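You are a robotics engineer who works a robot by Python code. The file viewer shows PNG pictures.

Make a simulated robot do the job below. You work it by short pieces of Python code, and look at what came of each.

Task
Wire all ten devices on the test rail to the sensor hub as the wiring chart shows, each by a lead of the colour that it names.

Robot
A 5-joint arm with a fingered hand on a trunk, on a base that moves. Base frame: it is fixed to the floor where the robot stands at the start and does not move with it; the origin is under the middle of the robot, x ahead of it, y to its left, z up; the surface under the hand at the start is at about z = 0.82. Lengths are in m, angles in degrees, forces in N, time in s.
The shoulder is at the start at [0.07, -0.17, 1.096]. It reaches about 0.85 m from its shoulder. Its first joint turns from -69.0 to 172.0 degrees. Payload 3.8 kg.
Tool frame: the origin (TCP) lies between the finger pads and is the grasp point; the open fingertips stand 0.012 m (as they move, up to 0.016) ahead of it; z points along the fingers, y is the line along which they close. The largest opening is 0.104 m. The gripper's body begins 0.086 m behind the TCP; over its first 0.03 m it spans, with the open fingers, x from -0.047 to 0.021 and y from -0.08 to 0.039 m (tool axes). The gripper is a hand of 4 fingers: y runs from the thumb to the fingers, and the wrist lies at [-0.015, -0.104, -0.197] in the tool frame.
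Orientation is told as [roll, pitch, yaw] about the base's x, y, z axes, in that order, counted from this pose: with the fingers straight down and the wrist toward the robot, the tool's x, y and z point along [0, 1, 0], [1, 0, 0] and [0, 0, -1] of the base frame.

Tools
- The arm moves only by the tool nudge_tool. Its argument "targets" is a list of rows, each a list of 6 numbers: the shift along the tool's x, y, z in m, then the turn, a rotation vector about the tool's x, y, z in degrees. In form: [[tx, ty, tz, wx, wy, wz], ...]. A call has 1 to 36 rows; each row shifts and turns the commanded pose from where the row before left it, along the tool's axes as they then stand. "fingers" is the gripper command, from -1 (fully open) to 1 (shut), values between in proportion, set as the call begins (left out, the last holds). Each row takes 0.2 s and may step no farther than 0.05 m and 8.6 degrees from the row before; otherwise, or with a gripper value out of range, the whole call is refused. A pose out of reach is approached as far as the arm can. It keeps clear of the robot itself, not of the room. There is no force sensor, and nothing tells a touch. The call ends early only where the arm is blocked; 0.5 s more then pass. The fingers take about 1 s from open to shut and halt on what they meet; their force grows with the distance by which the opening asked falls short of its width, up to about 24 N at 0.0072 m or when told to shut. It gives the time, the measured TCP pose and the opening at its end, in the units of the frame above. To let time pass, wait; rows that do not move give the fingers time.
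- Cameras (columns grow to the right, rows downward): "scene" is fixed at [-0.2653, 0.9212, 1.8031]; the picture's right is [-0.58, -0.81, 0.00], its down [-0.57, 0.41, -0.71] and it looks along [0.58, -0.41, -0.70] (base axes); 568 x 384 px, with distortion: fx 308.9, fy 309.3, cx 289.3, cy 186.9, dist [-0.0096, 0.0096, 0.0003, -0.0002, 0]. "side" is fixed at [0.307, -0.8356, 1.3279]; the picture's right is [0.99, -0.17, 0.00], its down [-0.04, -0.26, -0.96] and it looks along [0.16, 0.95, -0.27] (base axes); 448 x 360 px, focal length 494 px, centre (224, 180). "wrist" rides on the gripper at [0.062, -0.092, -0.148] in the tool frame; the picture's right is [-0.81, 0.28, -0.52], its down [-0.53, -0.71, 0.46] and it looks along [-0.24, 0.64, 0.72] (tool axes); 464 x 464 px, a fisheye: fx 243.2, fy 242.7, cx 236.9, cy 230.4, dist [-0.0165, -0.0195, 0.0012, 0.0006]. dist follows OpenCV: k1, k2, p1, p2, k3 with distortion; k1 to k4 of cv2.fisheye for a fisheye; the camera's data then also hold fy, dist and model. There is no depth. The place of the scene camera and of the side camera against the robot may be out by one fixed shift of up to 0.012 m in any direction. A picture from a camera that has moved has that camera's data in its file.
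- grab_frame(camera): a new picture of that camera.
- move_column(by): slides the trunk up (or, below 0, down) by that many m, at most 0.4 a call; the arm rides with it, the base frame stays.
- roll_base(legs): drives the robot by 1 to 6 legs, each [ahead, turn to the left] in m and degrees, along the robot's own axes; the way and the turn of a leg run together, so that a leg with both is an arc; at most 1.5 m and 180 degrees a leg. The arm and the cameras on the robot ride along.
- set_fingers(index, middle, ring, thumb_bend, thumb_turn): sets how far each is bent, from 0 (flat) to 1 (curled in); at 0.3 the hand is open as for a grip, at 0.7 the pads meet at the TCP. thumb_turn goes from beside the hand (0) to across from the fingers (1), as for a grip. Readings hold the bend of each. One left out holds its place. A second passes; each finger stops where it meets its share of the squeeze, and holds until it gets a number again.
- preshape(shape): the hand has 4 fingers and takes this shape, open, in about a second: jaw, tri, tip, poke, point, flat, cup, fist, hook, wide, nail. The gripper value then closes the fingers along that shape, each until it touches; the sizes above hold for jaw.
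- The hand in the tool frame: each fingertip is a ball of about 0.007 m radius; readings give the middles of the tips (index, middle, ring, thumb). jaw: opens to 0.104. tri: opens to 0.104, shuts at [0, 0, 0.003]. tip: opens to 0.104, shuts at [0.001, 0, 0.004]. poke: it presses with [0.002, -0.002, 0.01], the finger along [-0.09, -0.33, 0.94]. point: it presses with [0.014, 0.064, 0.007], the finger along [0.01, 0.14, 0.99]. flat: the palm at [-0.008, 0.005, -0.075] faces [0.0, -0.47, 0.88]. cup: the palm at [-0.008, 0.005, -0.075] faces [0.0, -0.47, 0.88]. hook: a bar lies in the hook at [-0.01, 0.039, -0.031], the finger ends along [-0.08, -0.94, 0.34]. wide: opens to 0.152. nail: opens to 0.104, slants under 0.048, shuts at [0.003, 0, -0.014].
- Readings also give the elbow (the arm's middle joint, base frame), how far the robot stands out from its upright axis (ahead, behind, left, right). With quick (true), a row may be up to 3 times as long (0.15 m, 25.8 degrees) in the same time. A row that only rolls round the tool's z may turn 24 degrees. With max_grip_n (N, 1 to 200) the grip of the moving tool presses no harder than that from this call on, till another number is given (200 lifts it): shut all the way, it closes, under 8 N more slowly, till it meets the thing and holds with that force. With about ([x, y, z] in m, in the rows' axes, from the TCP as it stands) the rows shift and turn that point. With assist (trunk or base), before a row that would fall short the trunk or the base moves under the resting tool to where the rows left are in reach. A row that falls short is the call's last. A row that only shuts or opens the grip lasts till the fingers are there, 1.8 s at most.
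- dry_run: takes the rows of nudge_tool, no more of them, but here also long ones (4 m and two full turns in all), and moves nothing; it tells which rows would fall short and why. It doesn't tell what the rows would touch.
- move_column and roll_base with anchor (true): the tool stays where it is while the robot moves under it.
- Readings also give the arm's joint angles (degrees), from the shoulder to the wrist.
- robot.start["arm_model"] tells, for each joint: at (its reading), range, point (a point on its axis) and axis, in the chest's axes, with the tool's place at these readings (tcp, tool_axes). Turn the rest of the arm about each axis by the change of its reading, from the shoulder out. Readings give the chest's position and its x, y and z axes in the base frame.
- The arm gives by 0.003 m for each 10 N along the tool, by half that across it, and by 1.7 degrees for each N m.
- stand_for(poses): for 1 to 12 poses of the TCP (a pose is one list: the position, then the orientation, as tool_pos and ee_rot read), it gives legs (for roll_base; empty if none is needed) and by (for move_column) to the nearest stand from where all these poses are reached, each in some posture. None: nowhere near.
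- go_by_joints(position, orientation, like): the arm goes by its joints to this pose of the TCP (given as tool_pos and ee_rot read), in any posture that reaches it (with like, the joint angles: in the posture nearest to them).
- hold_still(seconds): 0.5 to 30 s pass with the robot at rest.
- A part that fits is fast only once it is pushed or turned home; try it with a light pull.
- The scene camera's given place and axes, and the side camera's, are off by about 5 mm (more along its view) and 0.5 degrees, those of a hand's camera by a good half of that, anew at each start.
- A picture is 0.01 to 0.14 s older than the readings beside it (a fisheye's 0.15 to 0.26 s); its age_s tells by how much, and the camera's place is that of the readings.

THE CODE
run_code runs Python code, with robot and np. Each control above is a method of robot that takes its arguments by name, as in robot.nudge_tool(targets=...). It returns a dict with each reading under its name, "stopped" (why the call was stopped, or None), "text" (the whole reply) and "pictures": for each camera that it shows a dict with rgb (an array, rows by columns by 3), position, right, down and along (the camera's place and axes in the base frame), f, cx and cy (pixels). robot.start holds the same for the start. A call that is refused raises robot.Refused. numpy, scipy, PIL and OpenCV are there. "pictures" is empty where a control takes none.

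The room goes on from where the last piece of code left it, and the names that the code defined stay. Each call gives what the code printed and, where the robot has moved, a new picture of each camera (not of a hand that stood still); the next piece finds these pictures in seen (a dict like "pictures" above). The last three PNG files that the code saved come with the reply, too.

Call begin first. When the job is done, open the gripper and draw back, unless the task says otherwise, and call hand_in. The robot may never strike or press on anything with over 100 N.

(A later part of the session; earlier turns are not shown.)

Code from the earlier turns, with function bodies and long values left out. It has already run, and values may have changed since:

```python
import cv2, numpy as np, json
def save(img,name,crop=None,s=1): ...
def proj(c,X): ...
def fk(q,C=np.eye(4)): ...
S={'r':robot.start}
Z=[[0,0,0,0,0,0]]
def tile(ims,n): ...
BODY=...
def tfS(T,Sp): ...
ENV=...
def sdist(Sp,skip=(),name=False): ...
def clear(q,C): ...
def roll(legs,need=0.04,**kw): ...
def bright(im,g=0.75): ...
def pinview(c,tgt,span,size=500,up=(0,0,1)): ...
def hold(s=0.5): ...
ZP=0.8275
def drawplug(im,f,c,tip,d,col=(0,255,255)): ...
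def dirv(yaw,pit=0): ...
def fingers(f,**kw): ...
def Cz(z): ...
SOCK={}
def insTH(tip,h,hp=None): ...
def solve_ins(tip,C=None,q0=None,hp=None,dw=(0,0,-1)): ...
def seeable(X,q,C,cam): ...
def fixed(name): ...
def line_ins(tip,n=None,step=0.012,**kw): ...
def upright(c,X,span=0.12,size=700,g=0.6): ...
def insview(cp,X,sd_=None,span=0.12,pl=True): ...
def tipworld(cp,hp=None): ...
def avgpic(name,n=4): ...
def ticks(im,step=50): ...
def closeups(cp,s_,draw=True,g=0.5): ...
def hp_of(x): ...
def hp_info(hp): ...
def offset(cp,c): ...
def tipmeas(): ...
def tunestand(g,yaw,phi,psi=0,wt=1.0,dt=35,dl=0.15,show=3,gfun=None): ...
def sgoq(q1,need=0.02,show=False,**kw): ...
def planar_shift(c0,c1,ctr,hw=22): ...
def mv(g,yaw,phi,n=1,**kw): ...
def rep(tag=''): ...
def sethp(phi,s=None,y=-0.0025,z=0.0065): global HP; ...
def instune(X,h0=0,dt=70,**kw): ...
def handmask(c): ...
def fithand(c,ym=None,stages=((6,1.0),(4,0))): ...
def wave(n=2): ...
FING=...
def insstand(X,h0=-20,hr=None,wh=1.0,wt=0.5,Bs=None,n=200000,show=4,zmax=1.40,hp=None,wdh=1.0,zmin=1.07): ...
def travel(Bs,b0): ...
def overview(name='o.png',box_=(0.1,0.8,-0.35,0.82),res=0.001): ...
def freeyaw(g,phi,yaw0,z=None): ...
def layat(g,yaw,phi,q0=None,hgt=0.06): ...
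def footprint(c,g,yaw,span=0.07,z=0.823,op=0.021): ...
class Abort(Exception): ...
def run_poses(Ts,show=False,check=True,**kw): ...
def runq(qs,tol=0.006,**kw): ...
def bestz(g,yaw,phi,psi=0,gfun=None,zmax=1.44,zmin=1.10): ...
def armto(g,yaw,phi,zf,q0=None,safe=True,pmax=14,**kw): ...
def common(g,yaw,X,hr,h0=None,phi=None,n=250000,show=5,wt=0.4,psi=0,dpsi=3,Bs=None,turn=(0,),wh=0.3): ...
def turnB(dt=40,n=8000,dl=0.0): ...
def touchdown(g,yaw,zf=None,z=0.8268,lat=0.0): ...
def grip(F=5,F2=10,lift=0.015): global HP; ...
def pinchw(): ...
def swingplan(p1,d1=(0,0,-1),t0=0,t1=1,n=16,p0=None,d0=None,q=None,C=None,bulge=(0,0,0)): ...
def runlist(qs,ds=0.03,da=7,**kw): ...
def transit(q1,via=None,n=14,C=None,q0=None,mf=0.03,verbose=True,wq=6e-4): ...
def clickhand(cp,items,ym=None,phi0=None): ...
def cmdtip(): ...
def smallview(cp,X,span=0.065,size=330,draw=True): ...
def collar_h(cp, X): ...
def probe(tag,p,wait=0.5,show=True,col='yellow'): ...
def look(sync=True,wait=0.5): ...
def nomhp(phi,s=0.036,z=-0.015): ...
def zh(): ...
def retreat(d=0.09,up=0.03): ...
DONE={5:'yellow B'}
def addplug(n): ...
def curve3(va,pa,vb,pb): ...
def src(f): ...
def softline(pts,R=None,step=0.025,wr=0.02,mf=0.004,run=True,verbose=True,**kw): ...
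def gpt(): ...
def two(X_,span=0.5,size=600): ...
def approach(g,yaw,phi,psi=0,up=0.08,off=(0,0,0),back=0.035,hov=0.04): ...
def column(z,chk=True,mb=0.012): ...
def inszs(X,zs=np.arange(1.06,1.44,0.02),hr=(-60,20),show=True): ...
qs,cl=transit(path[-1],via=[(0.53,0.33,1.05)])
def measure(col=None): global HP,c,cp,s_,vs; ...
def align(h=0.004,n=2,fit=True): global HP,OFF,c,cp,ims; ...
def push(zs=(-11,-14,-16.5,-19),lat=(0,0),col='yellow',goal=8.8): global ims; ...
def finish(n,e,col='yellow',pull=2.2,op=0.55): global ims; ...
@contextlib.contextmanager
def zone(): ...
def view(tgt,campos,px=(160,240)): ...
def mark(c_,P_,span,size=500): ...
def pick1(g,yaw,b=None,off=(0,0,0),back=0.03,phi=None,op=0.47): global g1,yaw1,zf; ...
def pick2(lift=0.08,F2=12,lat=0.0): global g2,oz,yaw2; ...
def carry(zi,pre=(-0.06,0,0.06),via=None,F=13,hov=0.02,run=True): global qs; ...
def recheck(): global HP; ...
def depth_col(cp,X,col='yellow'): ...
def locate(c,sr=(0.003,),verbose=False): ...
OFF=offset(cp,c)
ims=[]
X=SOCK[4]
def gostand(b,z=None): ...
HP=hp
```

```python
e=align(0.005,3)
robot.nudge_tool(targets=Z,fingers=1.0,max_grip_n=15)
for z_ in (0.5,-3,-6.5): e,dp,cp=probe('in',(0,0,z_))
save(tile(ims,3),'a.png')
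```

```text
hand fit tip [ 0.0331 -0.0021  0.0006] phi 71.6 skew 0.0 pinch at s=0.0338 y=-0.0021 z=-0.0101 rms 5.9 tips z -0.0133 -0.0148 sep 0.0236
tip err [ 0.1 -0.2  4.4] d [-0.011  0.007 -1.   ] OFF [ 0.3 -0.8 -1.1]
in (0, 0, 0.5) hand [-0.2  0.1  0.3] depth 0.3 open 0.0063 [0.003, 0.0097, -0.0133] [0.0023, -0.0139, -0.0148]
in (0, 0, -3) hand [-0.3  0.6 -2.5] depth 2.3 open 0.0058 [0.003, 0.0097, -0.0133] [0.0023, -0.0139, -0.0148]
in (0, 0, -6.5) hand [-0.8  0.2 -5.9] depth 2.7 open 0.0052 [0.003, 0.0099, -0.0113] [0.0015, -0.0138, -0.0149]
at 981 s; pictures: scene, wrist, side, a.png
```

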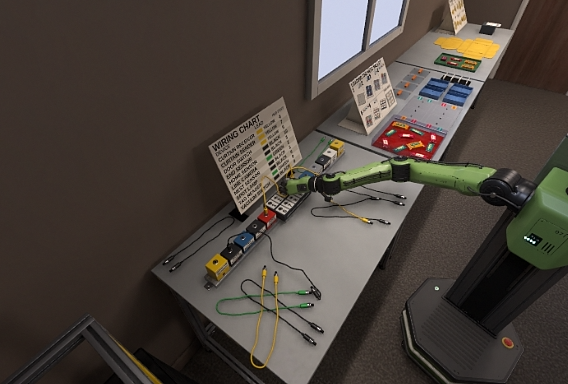

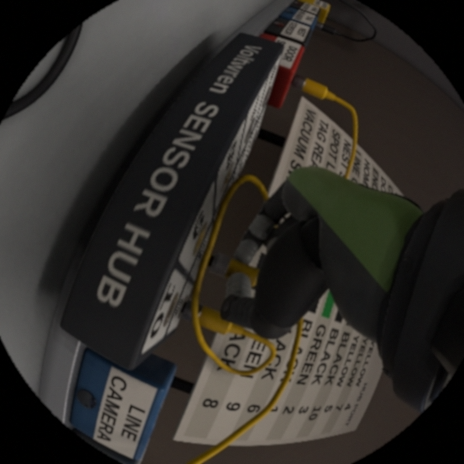

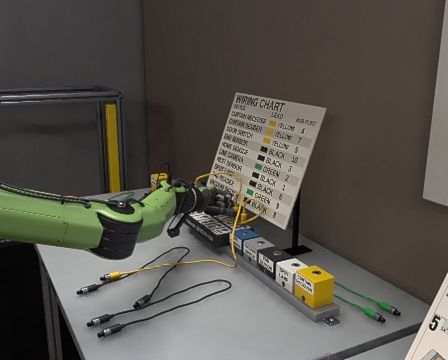

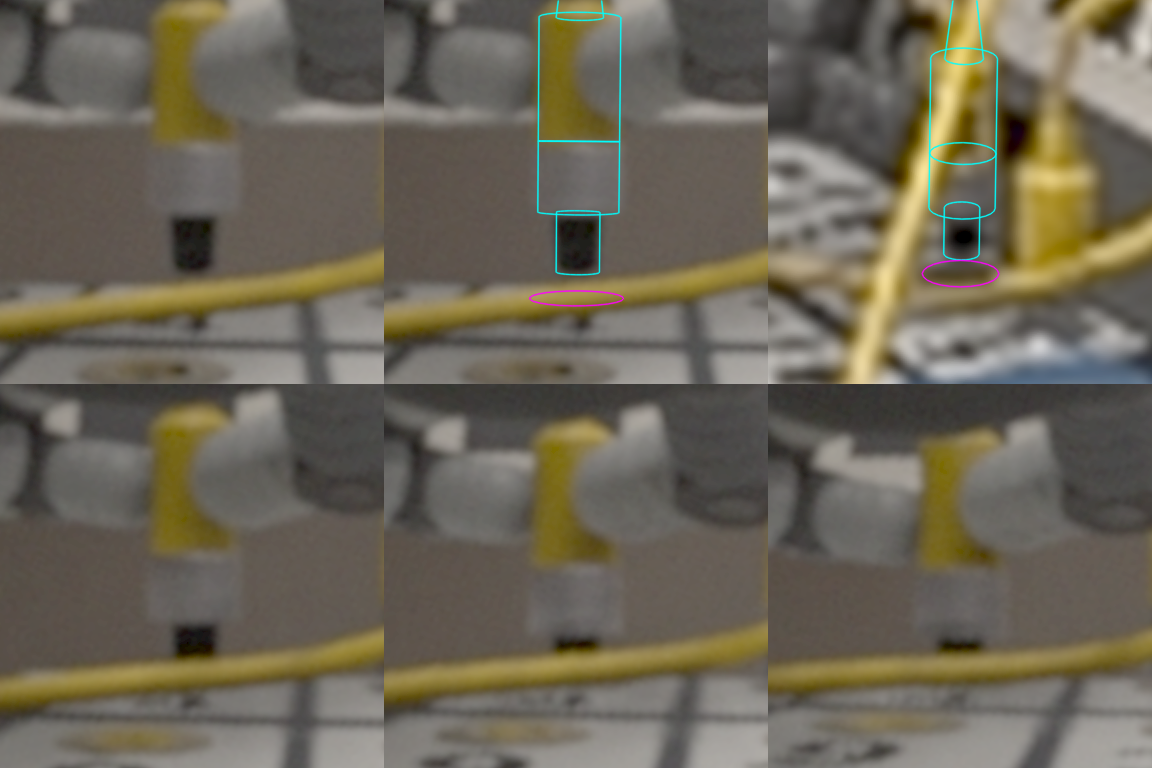

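```python
robot.nudge_tool(targets=Z,fingers=1.0,max_grip_n=8); c=look(False); cp=locate(c,verbose=True); s_=avgpic('side'); print(S['r']['opening'],S['r']['fingertips'])
v1=upright(cp,X+[0,0,0.022],0.07,600,0.5); v2=upright(s_,X+[0,0,0.028],0.1,600,0.7); ims=[]
for v in (v1,v2):
    im=v['rgb'].copy(); drawplug(im,lambda x:x,v,X+[0,0,-0.0027],np.array([0,0,-1.])); ims+=[ticks(v['rgb'].copy()),im]
save(tile([ims[0],ims[2],ims[1],ims[3]],2),'a.png')
```

```text
pnp n 19 inl 15 med 0.13 corr [-0.    0.32 -1.48  0.03 -0.14  0.02]
0.0051 [[0.0029, 0.0099, -0.0117], [-0.0077, -0.0021, -0.0591], [-0.0249, -0.0044, -0.0653], [0.0015, -0.0138, -0.0149]]
at 982 s; pictures: scene, wrist, side, a.png
```

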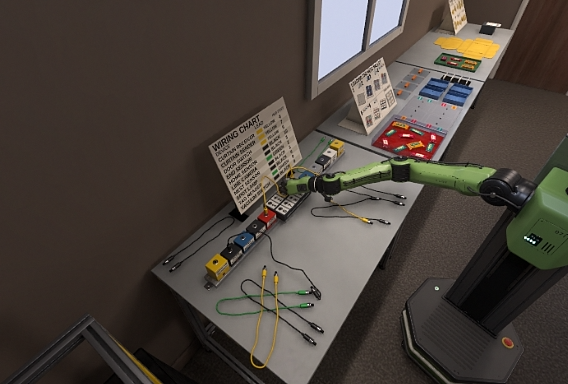

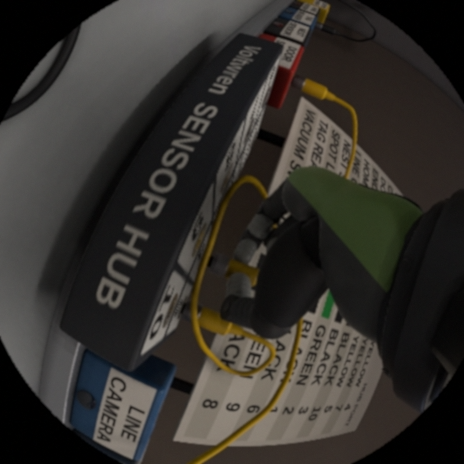

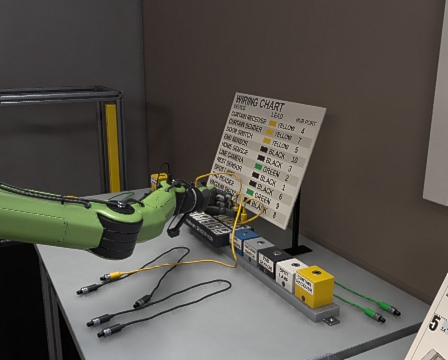

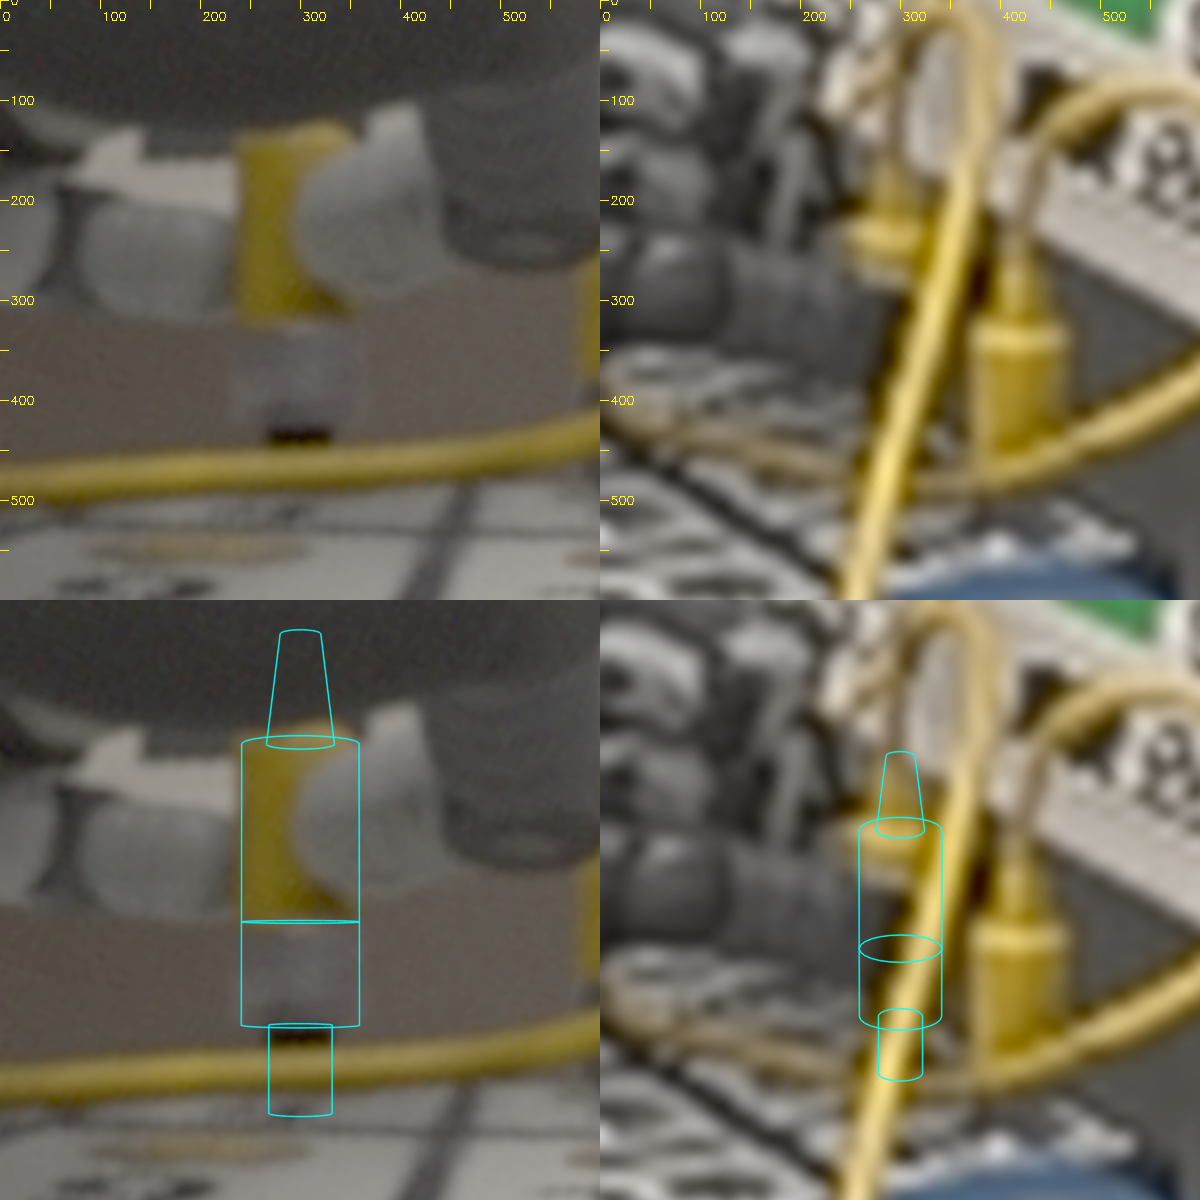

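```python
ims=[]
e,dp,cp=probe('str',(1.6,-0.9,-6.0))
robot.nudge_tool(targets=Z,fingers=1.0,max_grip_n=13)
e,dp,cp=probe('in',(1.6,-1.1,-10.0))
s_=avgpic('side'); v2=upright(s_,X+[0,0,0.028],0.1,384,0.7); im=v2['rgb']; drawplug(im,lambda x:x,v2,X+[0,0,-dp/1000],np.array([0,0,-1.])); ims.append(im)
save(tile(ims,3),'a.png')
```

```text
str (1.6, -0.9, -6.0) hand [ 0.6 -0.1 -6.1] depth 2.9 open 0.0053 [0.003, 0.0098, -0.0122] [0.0007, -0.0135, -0.0137]
in (1.6, -1.1, -10.0) hand [ 1.2  1.3 -8. ] depth 5.1 open 0.0049 [0.0029, 0.0097, -0.0117] [0.0019, -0.0135, -0.0146]
at 985 s; pictures: scene, wrist, side, a.png
```

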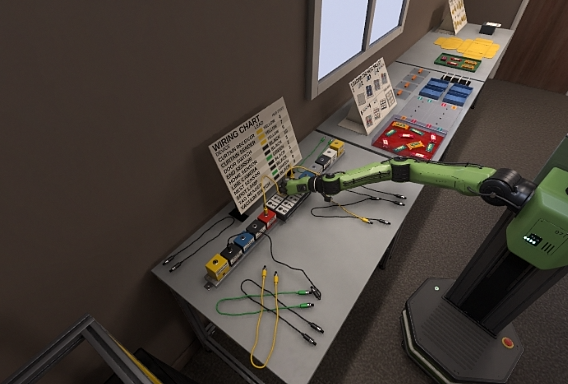

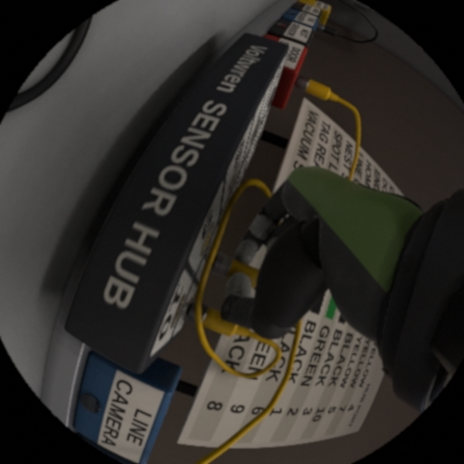

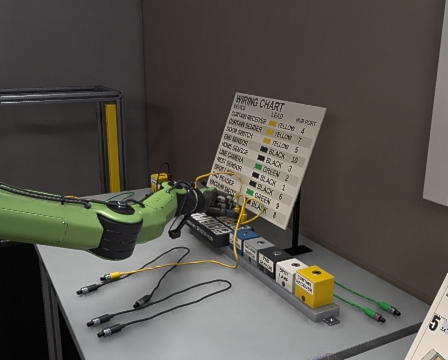

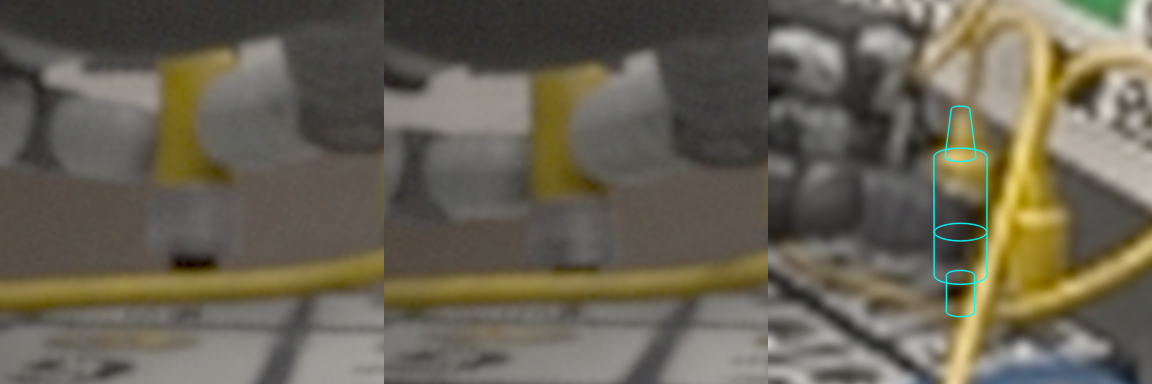

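```python
def regrip(dp,phi=None,s=0.036,z=-0.0158,F=15,col='yellow',op=0.64):
    global HP,OFF,ims,c,cp
    phi=phi or np.degrees(np.arctan2(HP['d'][0],HP['d'][2]))
    c=look(False); cp=locate(c); t=tipworld(cp)[0]; line_ins(t-OFF+[0,0,0.0003],tol=0.02)
    fingers(op); c=look(); cp=locate(c); dp=depth_col(cp,X,col); print('free depth %.1f'%dp); ims.append(smallview(cp,X,size=384,draw=False))
    HP=nomhp(phi,s,z); OFF=offset(cp,c); tgt=X+[0,0,-dp/1000]
    for k in range(2):
        line_ins(tgt-OFF); c=look(False); cp=locate(c); OFF=offset(cp,c); e=(tipworld(cp)[0]-tgt)*1000; print('err',e.round(1))
        if np.linalg.norm(e)<0.8: break
    ims.append(smallview(cp,X,size=384))
    fingers(1.0,max_grip_n=5); robot.nudge_tool(targets=Z,fingers=1.0,max_grip_n=F); c=look(False); cp=locate(c); ims.append(smallview(cp,X,size=384,draw=False)); print('open',S['r']['opening'],'depth %.1f'%depth_col(cp,X,col))
    return dp
ims=[]; dp=regrip(dp,68); save(tile(ims,3),'a.png')
```

```text
open 0.0197 tips [[0.0028, 0.0173, -0.0131], [-0.0083, -0.0039, -0.0486]] [0.0023, -0.0167, -0.0151]
free depth 5.1
err [ 0.3 -0.2 -0.3]
open 0.0102 tips [[0.0022, 0.012, -0.0133], [-0.0076, -0.0044, -0.052]] [0.003, -0.014, -0.0145]
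open 0.0093 depth 5.6
at 993 s; pictures: scene, wrist, side, a.png
```

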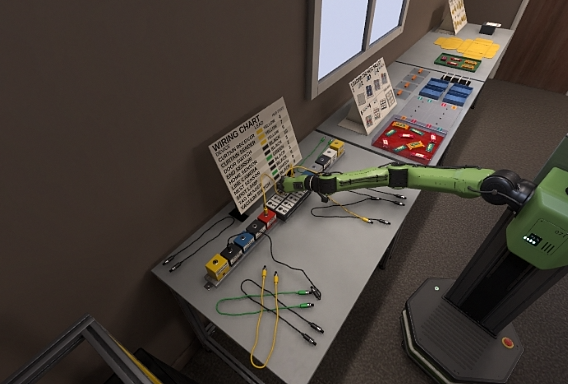

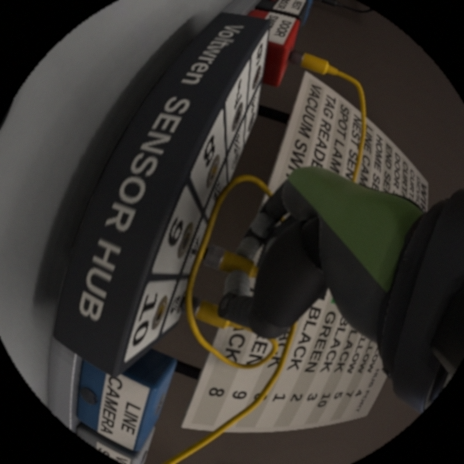

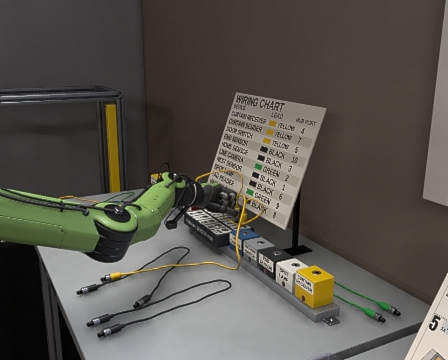

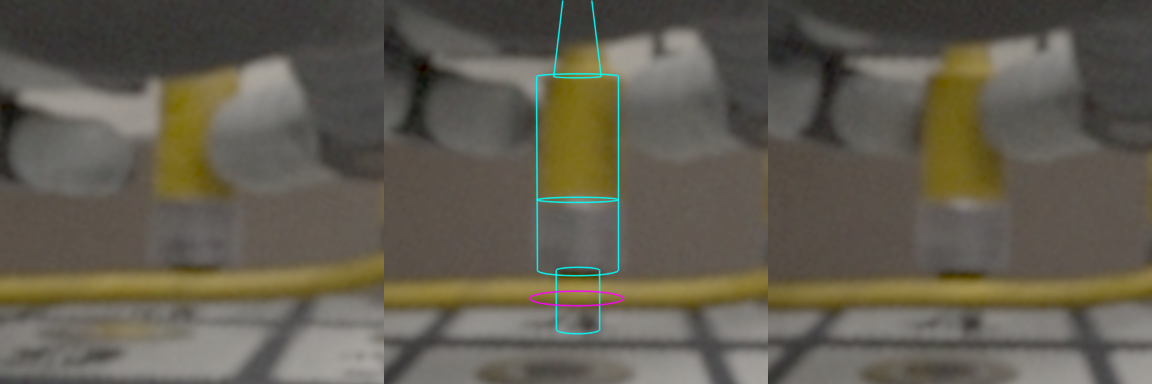

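```python
ims=[]
e,dp,cp=push((-11,-14.5,-17,-19.5),lat=(0,-1.0),goal=8.9); save(tile(ims,len(ims)),'a.png')
```

```text
push (np.float64(0.0), np.float64(-1.0), -11) hand [-0.7  0.4 -6.5] depth 6.1 open 0.0093 [0.0033, 0.0105, -0.0141] [0.0023, -0.0133, -0.0155]
push (np.float64(0.4), np.float64(-1.2), -14.5) hand [-0.4  1.5 -8. ] depth 6.7 open 0.0093 [0.0033, 0.0105, -0.0141] [0.0002, -0.0127, -0.0163]
push (np.float64(0.7), np.float64(-2.1), -17) hand [-0.1  0.6 -9.3] depth 7.1 open 0.0094 [0.0033, 0.0105, -0.0141] [0.0002, -0.0127, -0.0163]
push (np.float64(0.7), np.float64(-2.5), -19.5) hand [  0.1   0.1 -13. ] depth 11.2 open 0.0094 [0.0033, 0.0105, -0.0141] [0.0002, -0.0127, -0.0163]
at 997 s; pictures: scene, wrist, side, a.png
```

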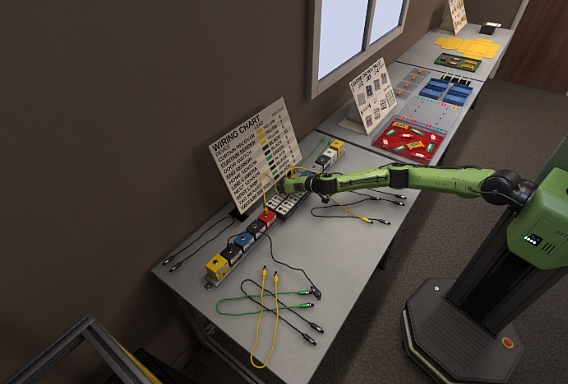

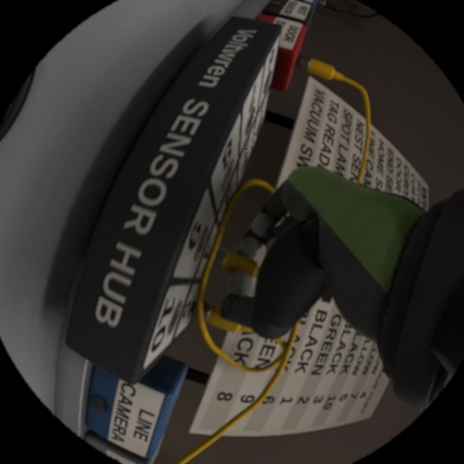

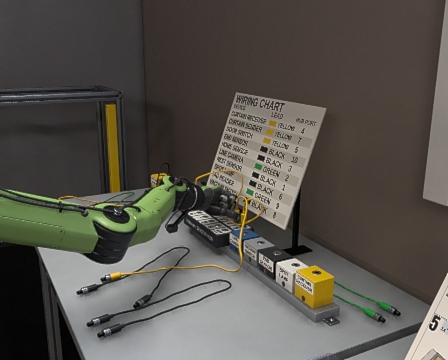

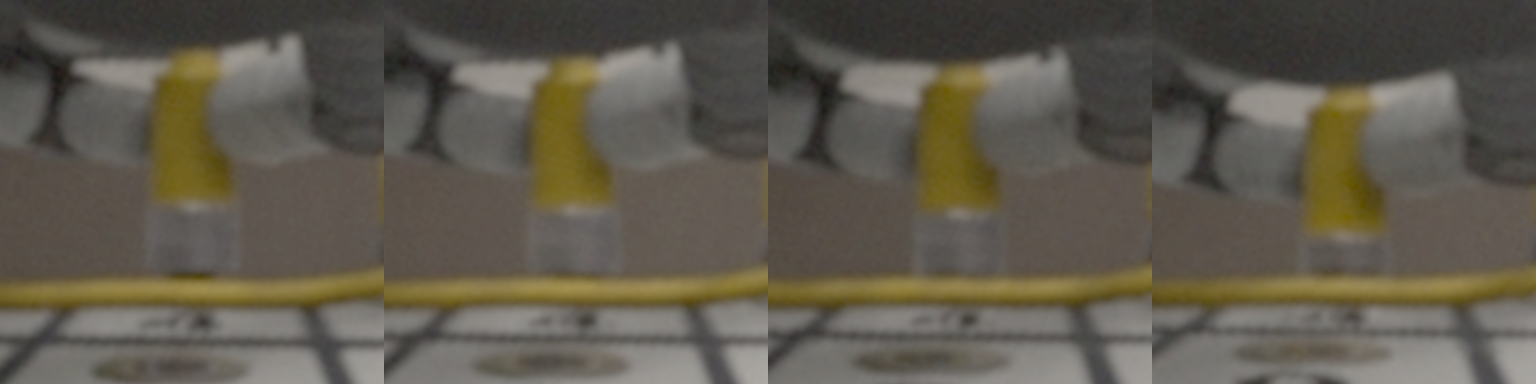

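```python
ims=[]
finish(4,e,'yellow',op=0.64); retreat(0.06,0.02); c=look(); cp=locate(c); print('4: %.1f  5: %.1f'%(depth_col(cp,X),depth_col(cp,SOCK[5])))
DONE[4]='yellow A'; addplug(4)
v=upright(cp,(SOCK[4]+SOCK[5])/2+[0,0,0.02],0.1,768,0.6); save(v['rgb'],'a.png')
line_ins(cmdtip()+[-0.05,0.02,0.04],step=0.02); column(1.3); overview()
```

```text
pull (0, 0, np.float64(-9.6)) hand [  0.1  -0.8 -10.4] depth 11.3 open 0.0089 [0.0033, 0.0105, -0.0141] [0.0043, -0.0128, -0.0157]
open 0.0195 tips [[0.0025, 0.0162, -0.0139], [-0.0078, -0.0043, -0.0485]] [0.0027, -0.0164, -0.0152]
depth open 11.5
4: 11.7  5: 14.3
at 1008 s; pictures: scene, wrist, side, a.png, o.png
```

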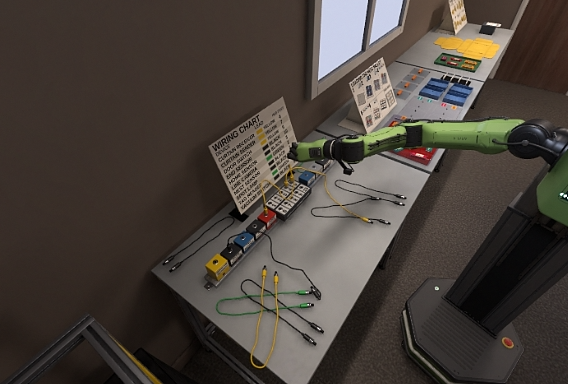

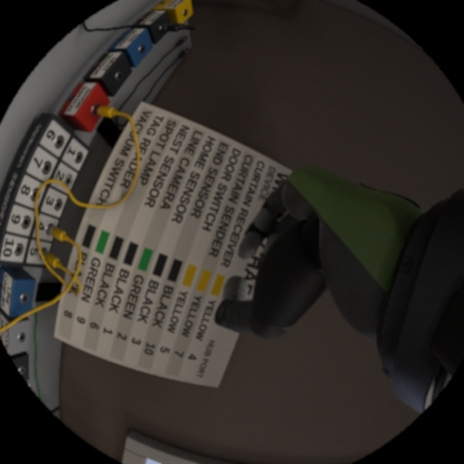

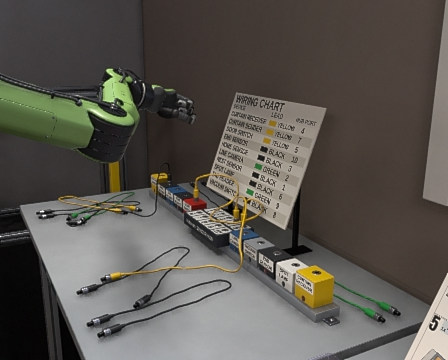

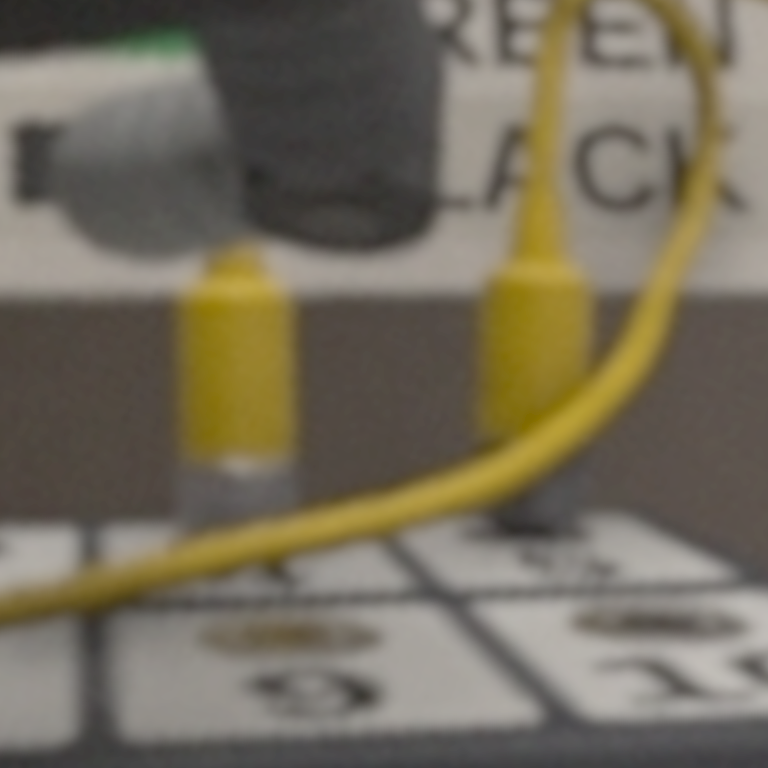

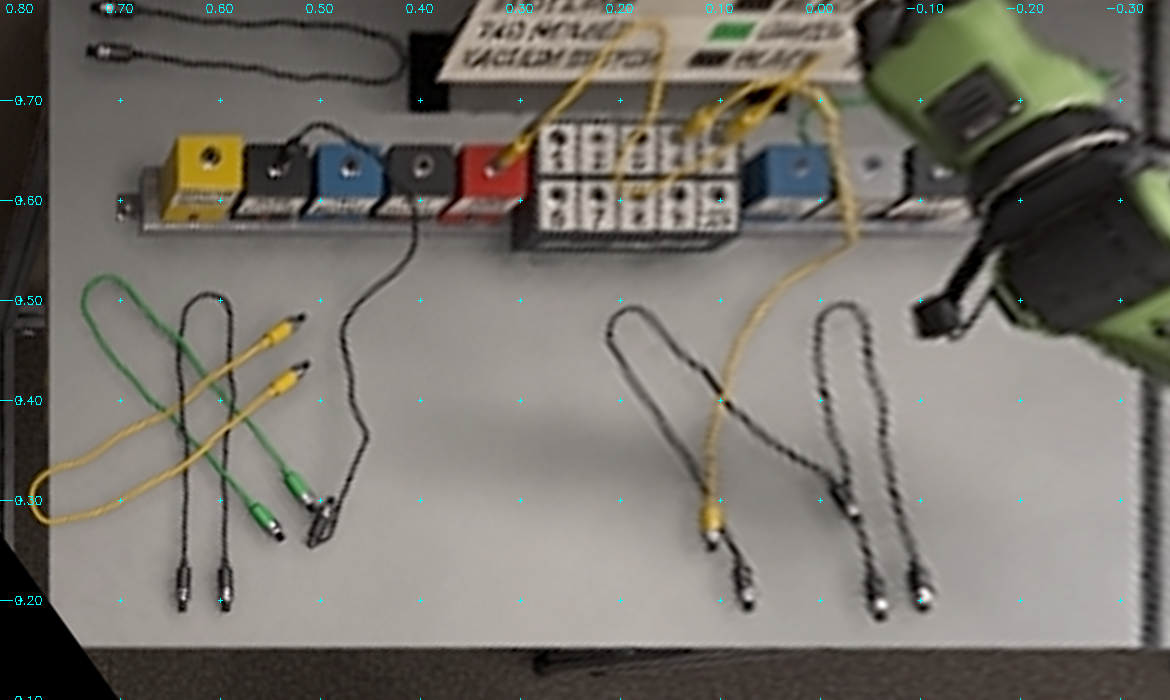

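```python
def seatview(cp,names,d0=0.0107,size=500,span=0.06,g=0.55):
    out=[]
    for n in names:
        X_=SOCK[n]; v=pinview(cp,X_+[0,0,0.018],span,size); im=bright(v['rgb'],g)
        for hh,col in ((0,(255,0,255)),(0.0222-d0,(0,255,255)),(0.0435-d0,(0,255,255))):
            for sx in (-1,1):
                r_=np.cross([0,0,1.],cp['position']-X_); r_/=np.linalg.norm(r_)
                a=proj(v,X_+[0,0,hh]+sx*r_*0.008); b=proj(v,X_+[0,0,hh]+sx*r_*0.014); cv2.line(im,tuple(int(round(t)) for t in a),tuple(int(round(t)) for t in b),col,1)
        cv2.putText(im,str(n),(5,25),0,0.8,(255,255,0),2); out.append(im)
    return out
save(np.hstack(seatview(cp,[4,5])),'a.png')
```

```text
at 1008 s; pictures: a.png
```

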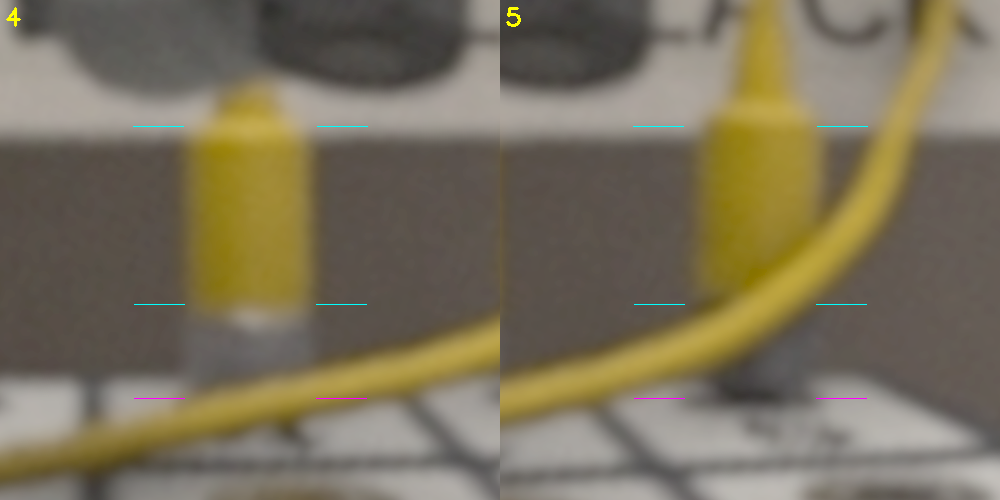

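```python
X=SOCK[5]; p5=ENV.pop('plug5')
for ph in (45,55,65):
  for h in (10,20,30):
    hp=nomhp(ph,0.037); T=insTH(X+[0,0,-0.012],h,hp); f=tfS(T,FING); b_=tfS(T,BODY)
    print(ph,h,{k:round(float(sdist(f,skip=[n for n in ENV if n!=k]).min())*1000,1) for k in ('chart','plug4','hub','rail')},'body',sdist(b_,name=True))
HP=nomhp(55,0.037,-0.0158)
o=insstand(X,22,(18,26),Bs=turnB(45,30000,0.1),wt=0.3)
```

```text
45 10 {'chart': 13.0, 'plug4': -6.5, 'hub': 17.0, 'rail': 12.2} body (np.float64(0.04117969342190131), 'plug4')
45 20 {'chart': 7.1, 'plug4': -1.0, 'hub': 17.0, 'rail': 16.6} body (np.float64(0.04392033592221308), 'plug4')
45 30 {'chart': 1.6, 'plug4': 4.0, 'hub': 17.0, 'rail': 20.8} body (np.float64(0.04662609546748702), 'plug4')
55 10 {'chart': 13.4, 'plug4': -6.0, 'hub': 17.2, 'rail': 11.7} body (np.float64(0.04348584140819108), 'plug4')
55 20 {'chart': 7.4, 'plug4': -0.5, 'hub': 17.2, 'rail': 16.1} body (np.float64(0.04579305888650324), 'rail')
55 30 {'chart': 1.9, 'plug4': 4.2, 'hub': 17.2, 'rail': 19.8} body (np.float64(0.029539939315605054), 'rail')
65 10 {'chart': 13.7, 'plug4': -5.7, 'hub': 17.3, 'rail': 11.1} body (np.float64(0.03866408414439175), 'rail')
65 20 {'chart': 7.7, 'plug4': -0.2, 'hub': 17.3, 'rail': 13.6} body (np.float64(0.03365797133250789), 'rail')
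65 30 {'chart': 2.1, 'plug4': 4.4, 'hub': 17.3, 'rail': 17.2} body (np.float64(0.009415209524410592), 'rail')
[]
at 1008 s; pictures: none, as the robot has not moved
```

```python
o5=insstand(X,24,(20,28),wt=0.3,n=300000,show=6)
g=np.array([0.285,0.108,ZP]); yaw=180
o=common(g,yaw,SOCK['RECV'],(-45,25),-10,wt=0.1,turn=(0,-20,-35,-50,-65),n=300000,wh=0.1)
```

```text
[[ -0.1    0.3   42.5    1.21  22.72   7.6  -31.82  82.98  62.27  47.46   4.85  -9.87   0.09  -0.1 ]
 [ -0.16   0.05  66.31   1.24  24.06   9.32 -27.39  76.07  55.48  34.77   8.86  -9.86   0.09  -0.12]
 [ -0.19   0.06  65.18   1.2   22.62   7.93 -27.36  81.21  54.2   35.44  14.36  -9.38   0.09  -0.09]
 [ -0.08   0.26  50.83   1.3   24.47   9.53 -33.37  70.79  57.82  47.43  -4.58  -9.16   0.09  -0.12]
 [ -0.11   0.23  52.84   1.28  22.93   9.23 -31.37  72.99  57.22  44.48  -0.29  -9.02   0.09  -0.09]
 [ -0.14   0.17  56.23   1.25  22.26   8.94 -29.39  76.73  58.    39.73   5.64  -8.89   0.09  -0.07]]
base [ -0.19  -0.37 108.84   1.25] psi -1.1 [-48.  78.  61.  35. 107.] | turn -50 z 1.36 h -2 dh 0.0 [ 12.  38.  53.   2. -39.] s -22.8
base [ -0.19  -0.37 108.84   1.25] psi -1.1 [-48.  78.  61.  35. 107.] | turn -50 z 1.32 h -2 dh -1.0 [  8.  42.  64.  -6. -34.] s -22.5
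base [ -0.2   -0.34 115.3    1.3 ] psi 0.1 [-48.  67.  51.  41. 102.] | turn -65 z 1.36 h -8 dh -0.6 [ 20.  30.  51.  -2. -49.] s -22.2
base [ -0.2   -0.34 115.3    1.3 ] psi 0.1 [-48.  67.  51.  41. 102.] | turn -65 z 1.32 h -9 dh -1.3 [ 17.  32.  63. -11. -46.] s -22.2
base [ -0.21  -0.29 103.56   1.28] psi -0.2 [-50.  75.  66.  34. 100.] | turn -50 z 1.32 h -7 dh -0.7 [  7.  43.  65.  -6. -33.] s -22.2
at 1008 s; pictures: none, as the robot has not moved
```

```python
b=o5[2]; bb=np.r_[b[:4],0,b[6:11]]
line_ins(cmdtip()+[-0.05,0,0.0],step=0.03)
with zone(): gostand(bb)
oz=inszs(X,np.arange(1.16,1.36,0.02),(5,45))
```

```text
legs [[0.0, -20.398], [0.131, 0.0], [0.0, 8.851]] clear 0.095 free 0.111 end [-0.1863  0.0578 65.1698]
t 1018.8 stop None tcp [0.6487 0.144  1.1504] open 0.0196 q [-27.3  81.1  54.   35.6  14.1] chest [-0.1875  0.0568  1.4609] hd 65.09
z 1.20 h 23 dh 8.0 [-27.  82.  55.  35.  15.] f -0.001 plug4 b 0.043 a 0.089 s 0.282 side -0.008
z 1.22 h 17 dh 9.7 [-26.  79.  58.  27.  14.] f -0.003 plug4 b 0.047 a 0.091 s 0.279 side 0.009
z 1.24 h 10 dh 12.2 [-25.  76.  62.  17.  14.] f -0.007 plug4 b 0.044 a 0.096 s 0.276 side 0.022
at 1019 s; pictures: scene, wrist, side
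```

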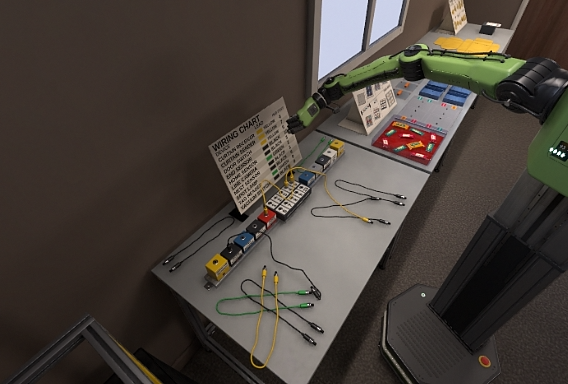

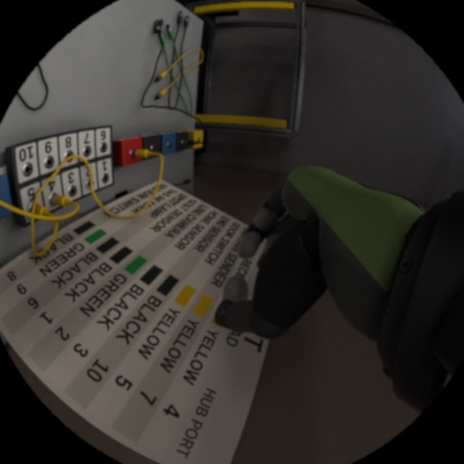

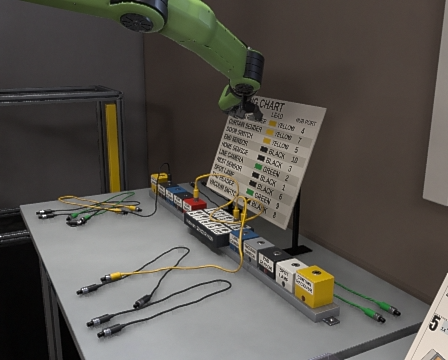

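```python
Ci=Cz(1.195); q=oz[0,3:]; dh_=-dirv(22)
for t in (0,0.01,0.02,0.04,0.06,0.08):
    q=solve_ins(X+dh_*t+[0,0,-0.0097+t*0.15],Ci,q); T=fk(q,Ci); cl=clear(q,Ci); print(t,q.round(0),'h %.0f'%np.degrees(np.arctan2(T[1,2],T[0,2])),'f %.4f %s b %.4f %s'%(*cl['f'],*cl['b']))
```

```text
0 [-27.  82.  54.  37.  14.] h 24 f 0.0008 plug4 b 0.0403 rail
0.01 [-28.  82.  52.  43.  12.] h 28 f 0.0120 chart b 0.0391 rail
0.02 [-29.  82.  50.  49.  10.] h 33 f 0.0128 rail b 0.0386 rail
0.04 [-31.  83.  48.  58.   7.] h 40 f 0.0147 rail b 0.0389 rail
0.06 [-32.  83.  46.  66.   4.] h 47 f 0.0173 rail b 0.0401 rail
0.08 [-34.  84.  45.  73.   0.] h 54 f 0.0199 rail b 0.0419 rail
at 1019 s; pictures: none, as the robot has not moved
```

```python
with zone(): sgoq(q,0.03)
fingers(0.62); column(1.195,False)
line_ins(X+dh_*0.022+[0,0,-0.0097+0.002],step=0.008); c=look(); cp=locate(c,verbose=True); OFF=offset(cp,c); print(OFF*1000)
save(np.hstack(seatview(cp,[4,5])+[upright(fixed('scene'),X+[0,0,0.03],0.25,500)['rgb']]),'a.png')
```

```text
open 0.0203 tips [[0.0026, 0.0162, -0.0141], [-0.0078, -0.0043, -0.0485]] [0.0027, -0.0164, -0.0152]
pnp n 4 inl 4 med 0.11 corr [-1.53  0.12 -2.57 -0.08 -0.11  0.  ]
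[-1.5681 -0.0067 -2.576 ]
at 1027 s; pictures: scene, wrist, side, a.png
```

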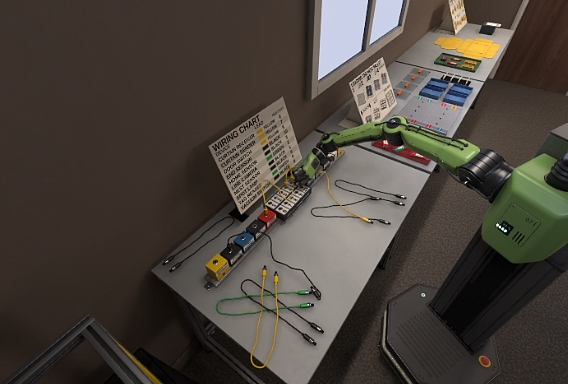

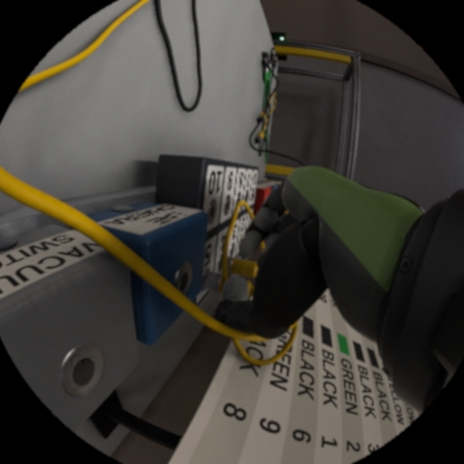

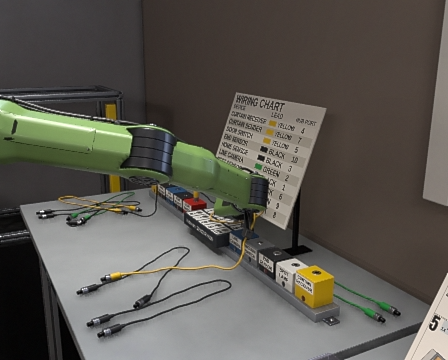

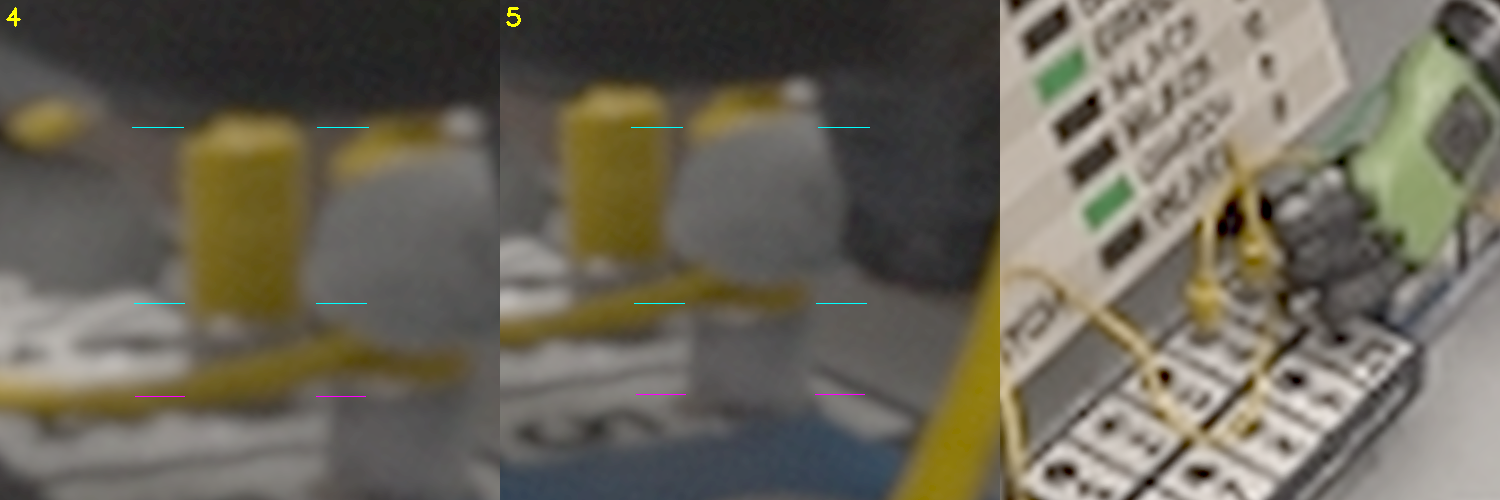

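```python
OFF=np.array([-0.0008,0,-0.002]); ims=[]
line_ins(X+dh_*0.001+[0,0,-0.0087]-OFF,step=0.006); c=look(False); cp=locate(c,verbose=True); print((tipworld(cp)[0]-X)*1000,(tipworld(c)[0]-X)*1000)
save(np.hstack(seatview(cp,[5])+[smallview(cp,X,size=500),upright(avgpic('scene'),X+[0,0,0.03],0.15,500)['rgb']]),'a.png')
```

```text
pnp: too few 2
[-0.3681 -0.343  -7.0169] [-0.3681 -0.343  -7.0169]
at 1028 s; pictures: scene, wrist, side, a.png
```

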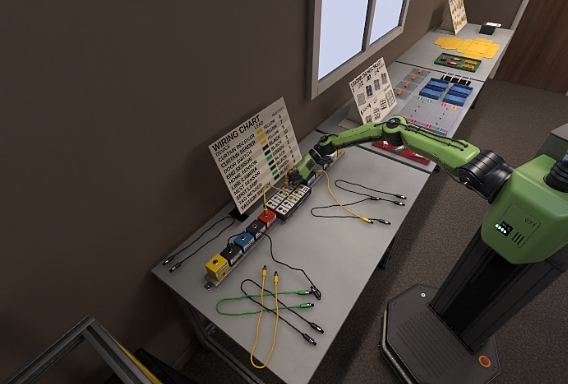

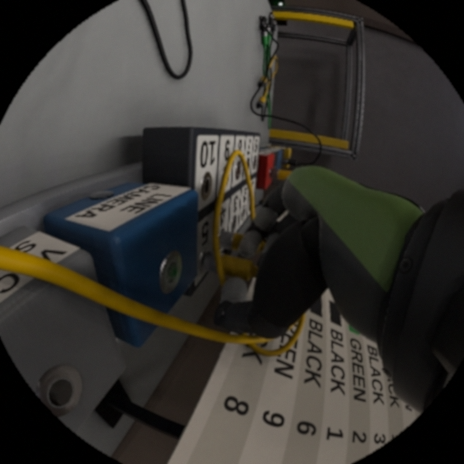

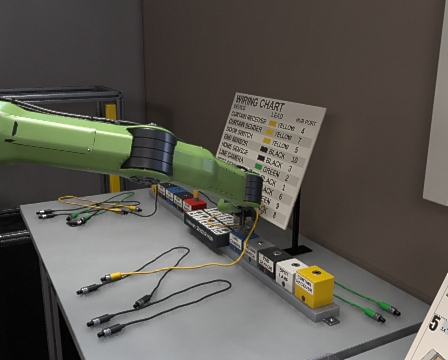

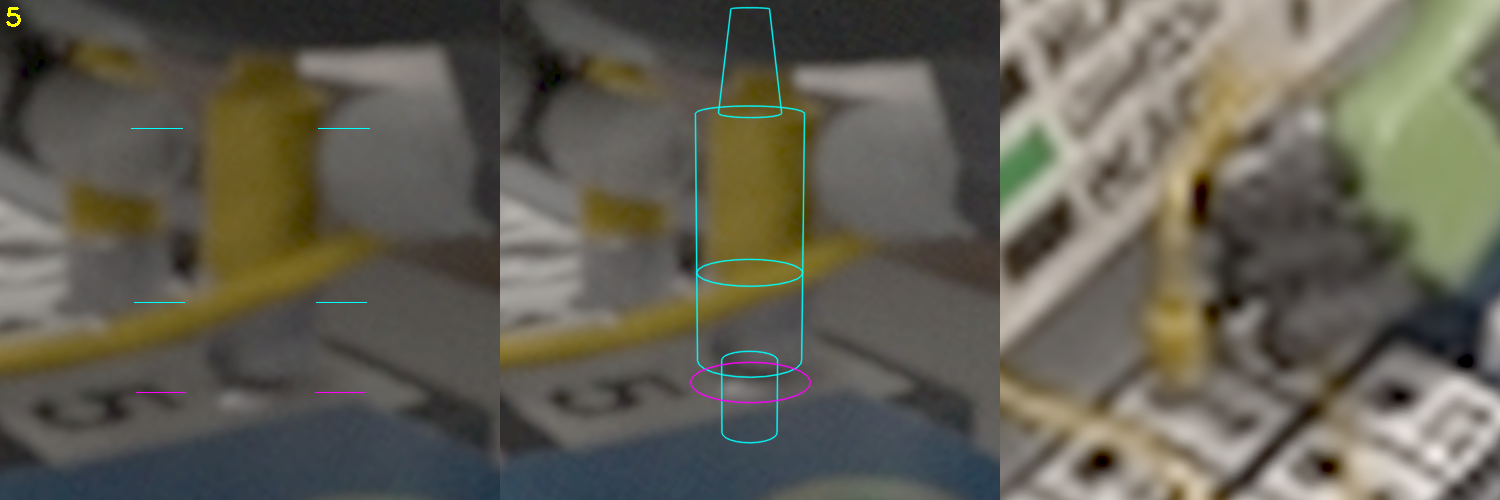

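```python
ims=[]
def snap():
    c=look(False); ims.append(seatview(c,[5],span=0.07,size=384)[0]); print((tipworld(c)[0]-X).round(4)*1000,S['r']['opening'])
p0=X+[0.0008,-0.0002,-0.0097]-OFF
line_ins(p0); fingers(1.0,max_grip_n=5); robot.nudge_tool(targets=Z,fingers=1.0,max_grip_n=15); snap()
for d_ in (4,8):
    line_ins(p0+[0,-0.0002*d_,-d_/1000],tol=0.02); snap()
line_ins(p0+[0,0,-0.002],tol=0.02); fingers(0.62); snap()
save(np.hstack(ims),'a.png')
```

```text
open 0.0096 tips [[0.004, 0.0104, -0.0134], [-0.0086, -0.0029, -0.0513]] [0.0032, -0.0141, -0.0145]
[ 1.5  0.8 -8.2] 0.0088
[  1.3  -0.1 -10.3] 0.0089
[  0.6   0.8 -11.3] 0.0089
open 0.0225 tips [[0.0027, 0.0166, -0.0139], [-0.0088, -0.0048, -0.0486]] [0.0022, -0.0193, -0.0161]
[ 1.2 -0.1 -9.6] 0.0208
at 1036 s; pictures: scene, wrist, side, a.png
```

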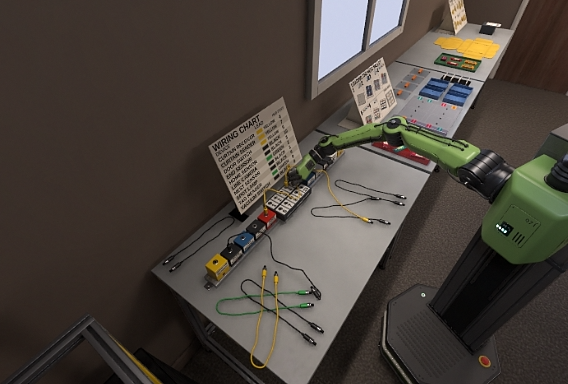

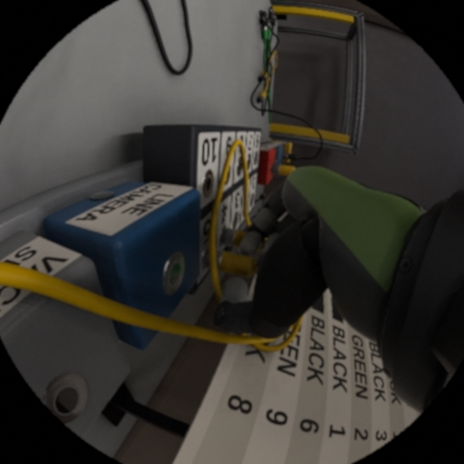

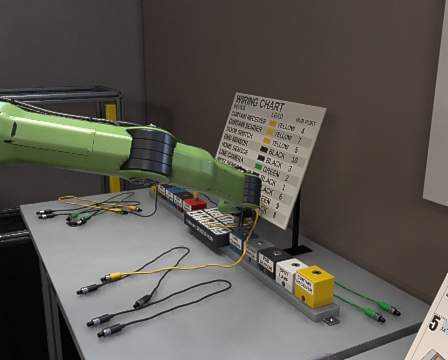

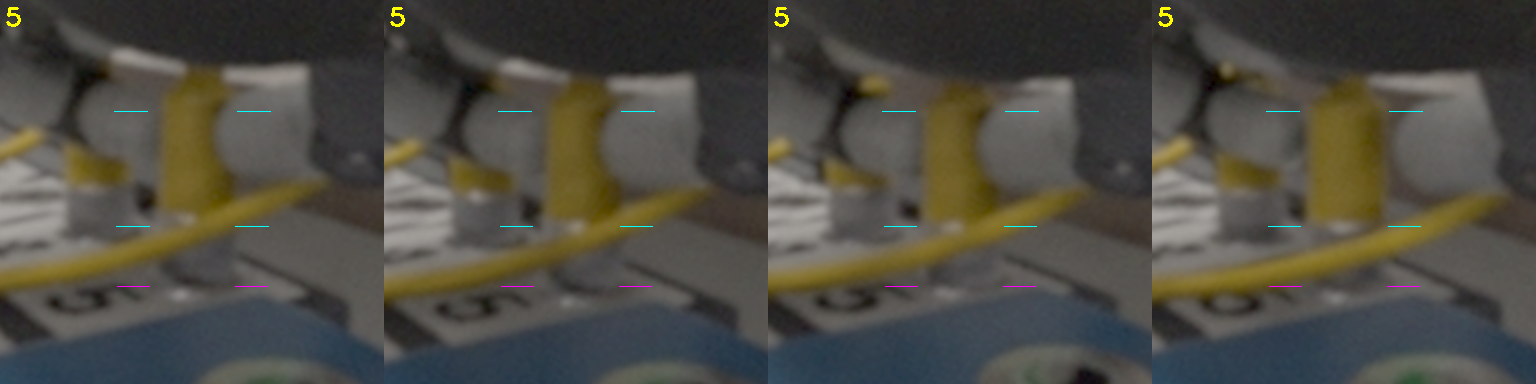

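```python
ENV['plug5']=p5
line_ins(X+dh_*0.03+[0,0,-0.004],step=0.008); line_ins(X+dh_*0.09+[0,0,0.008],step=0.012); column(1.26,False); hold(); a=two([0.58,0.1,0.92],0.4,400); column(1.40,False); hold()
save(np.hstack([a,two([0.58,0.1,0.92],0.4,400)]),'a.png'); overview()
```

```text
at 1043 s; pictures: scene, wrist, side, a.png, o.png
```

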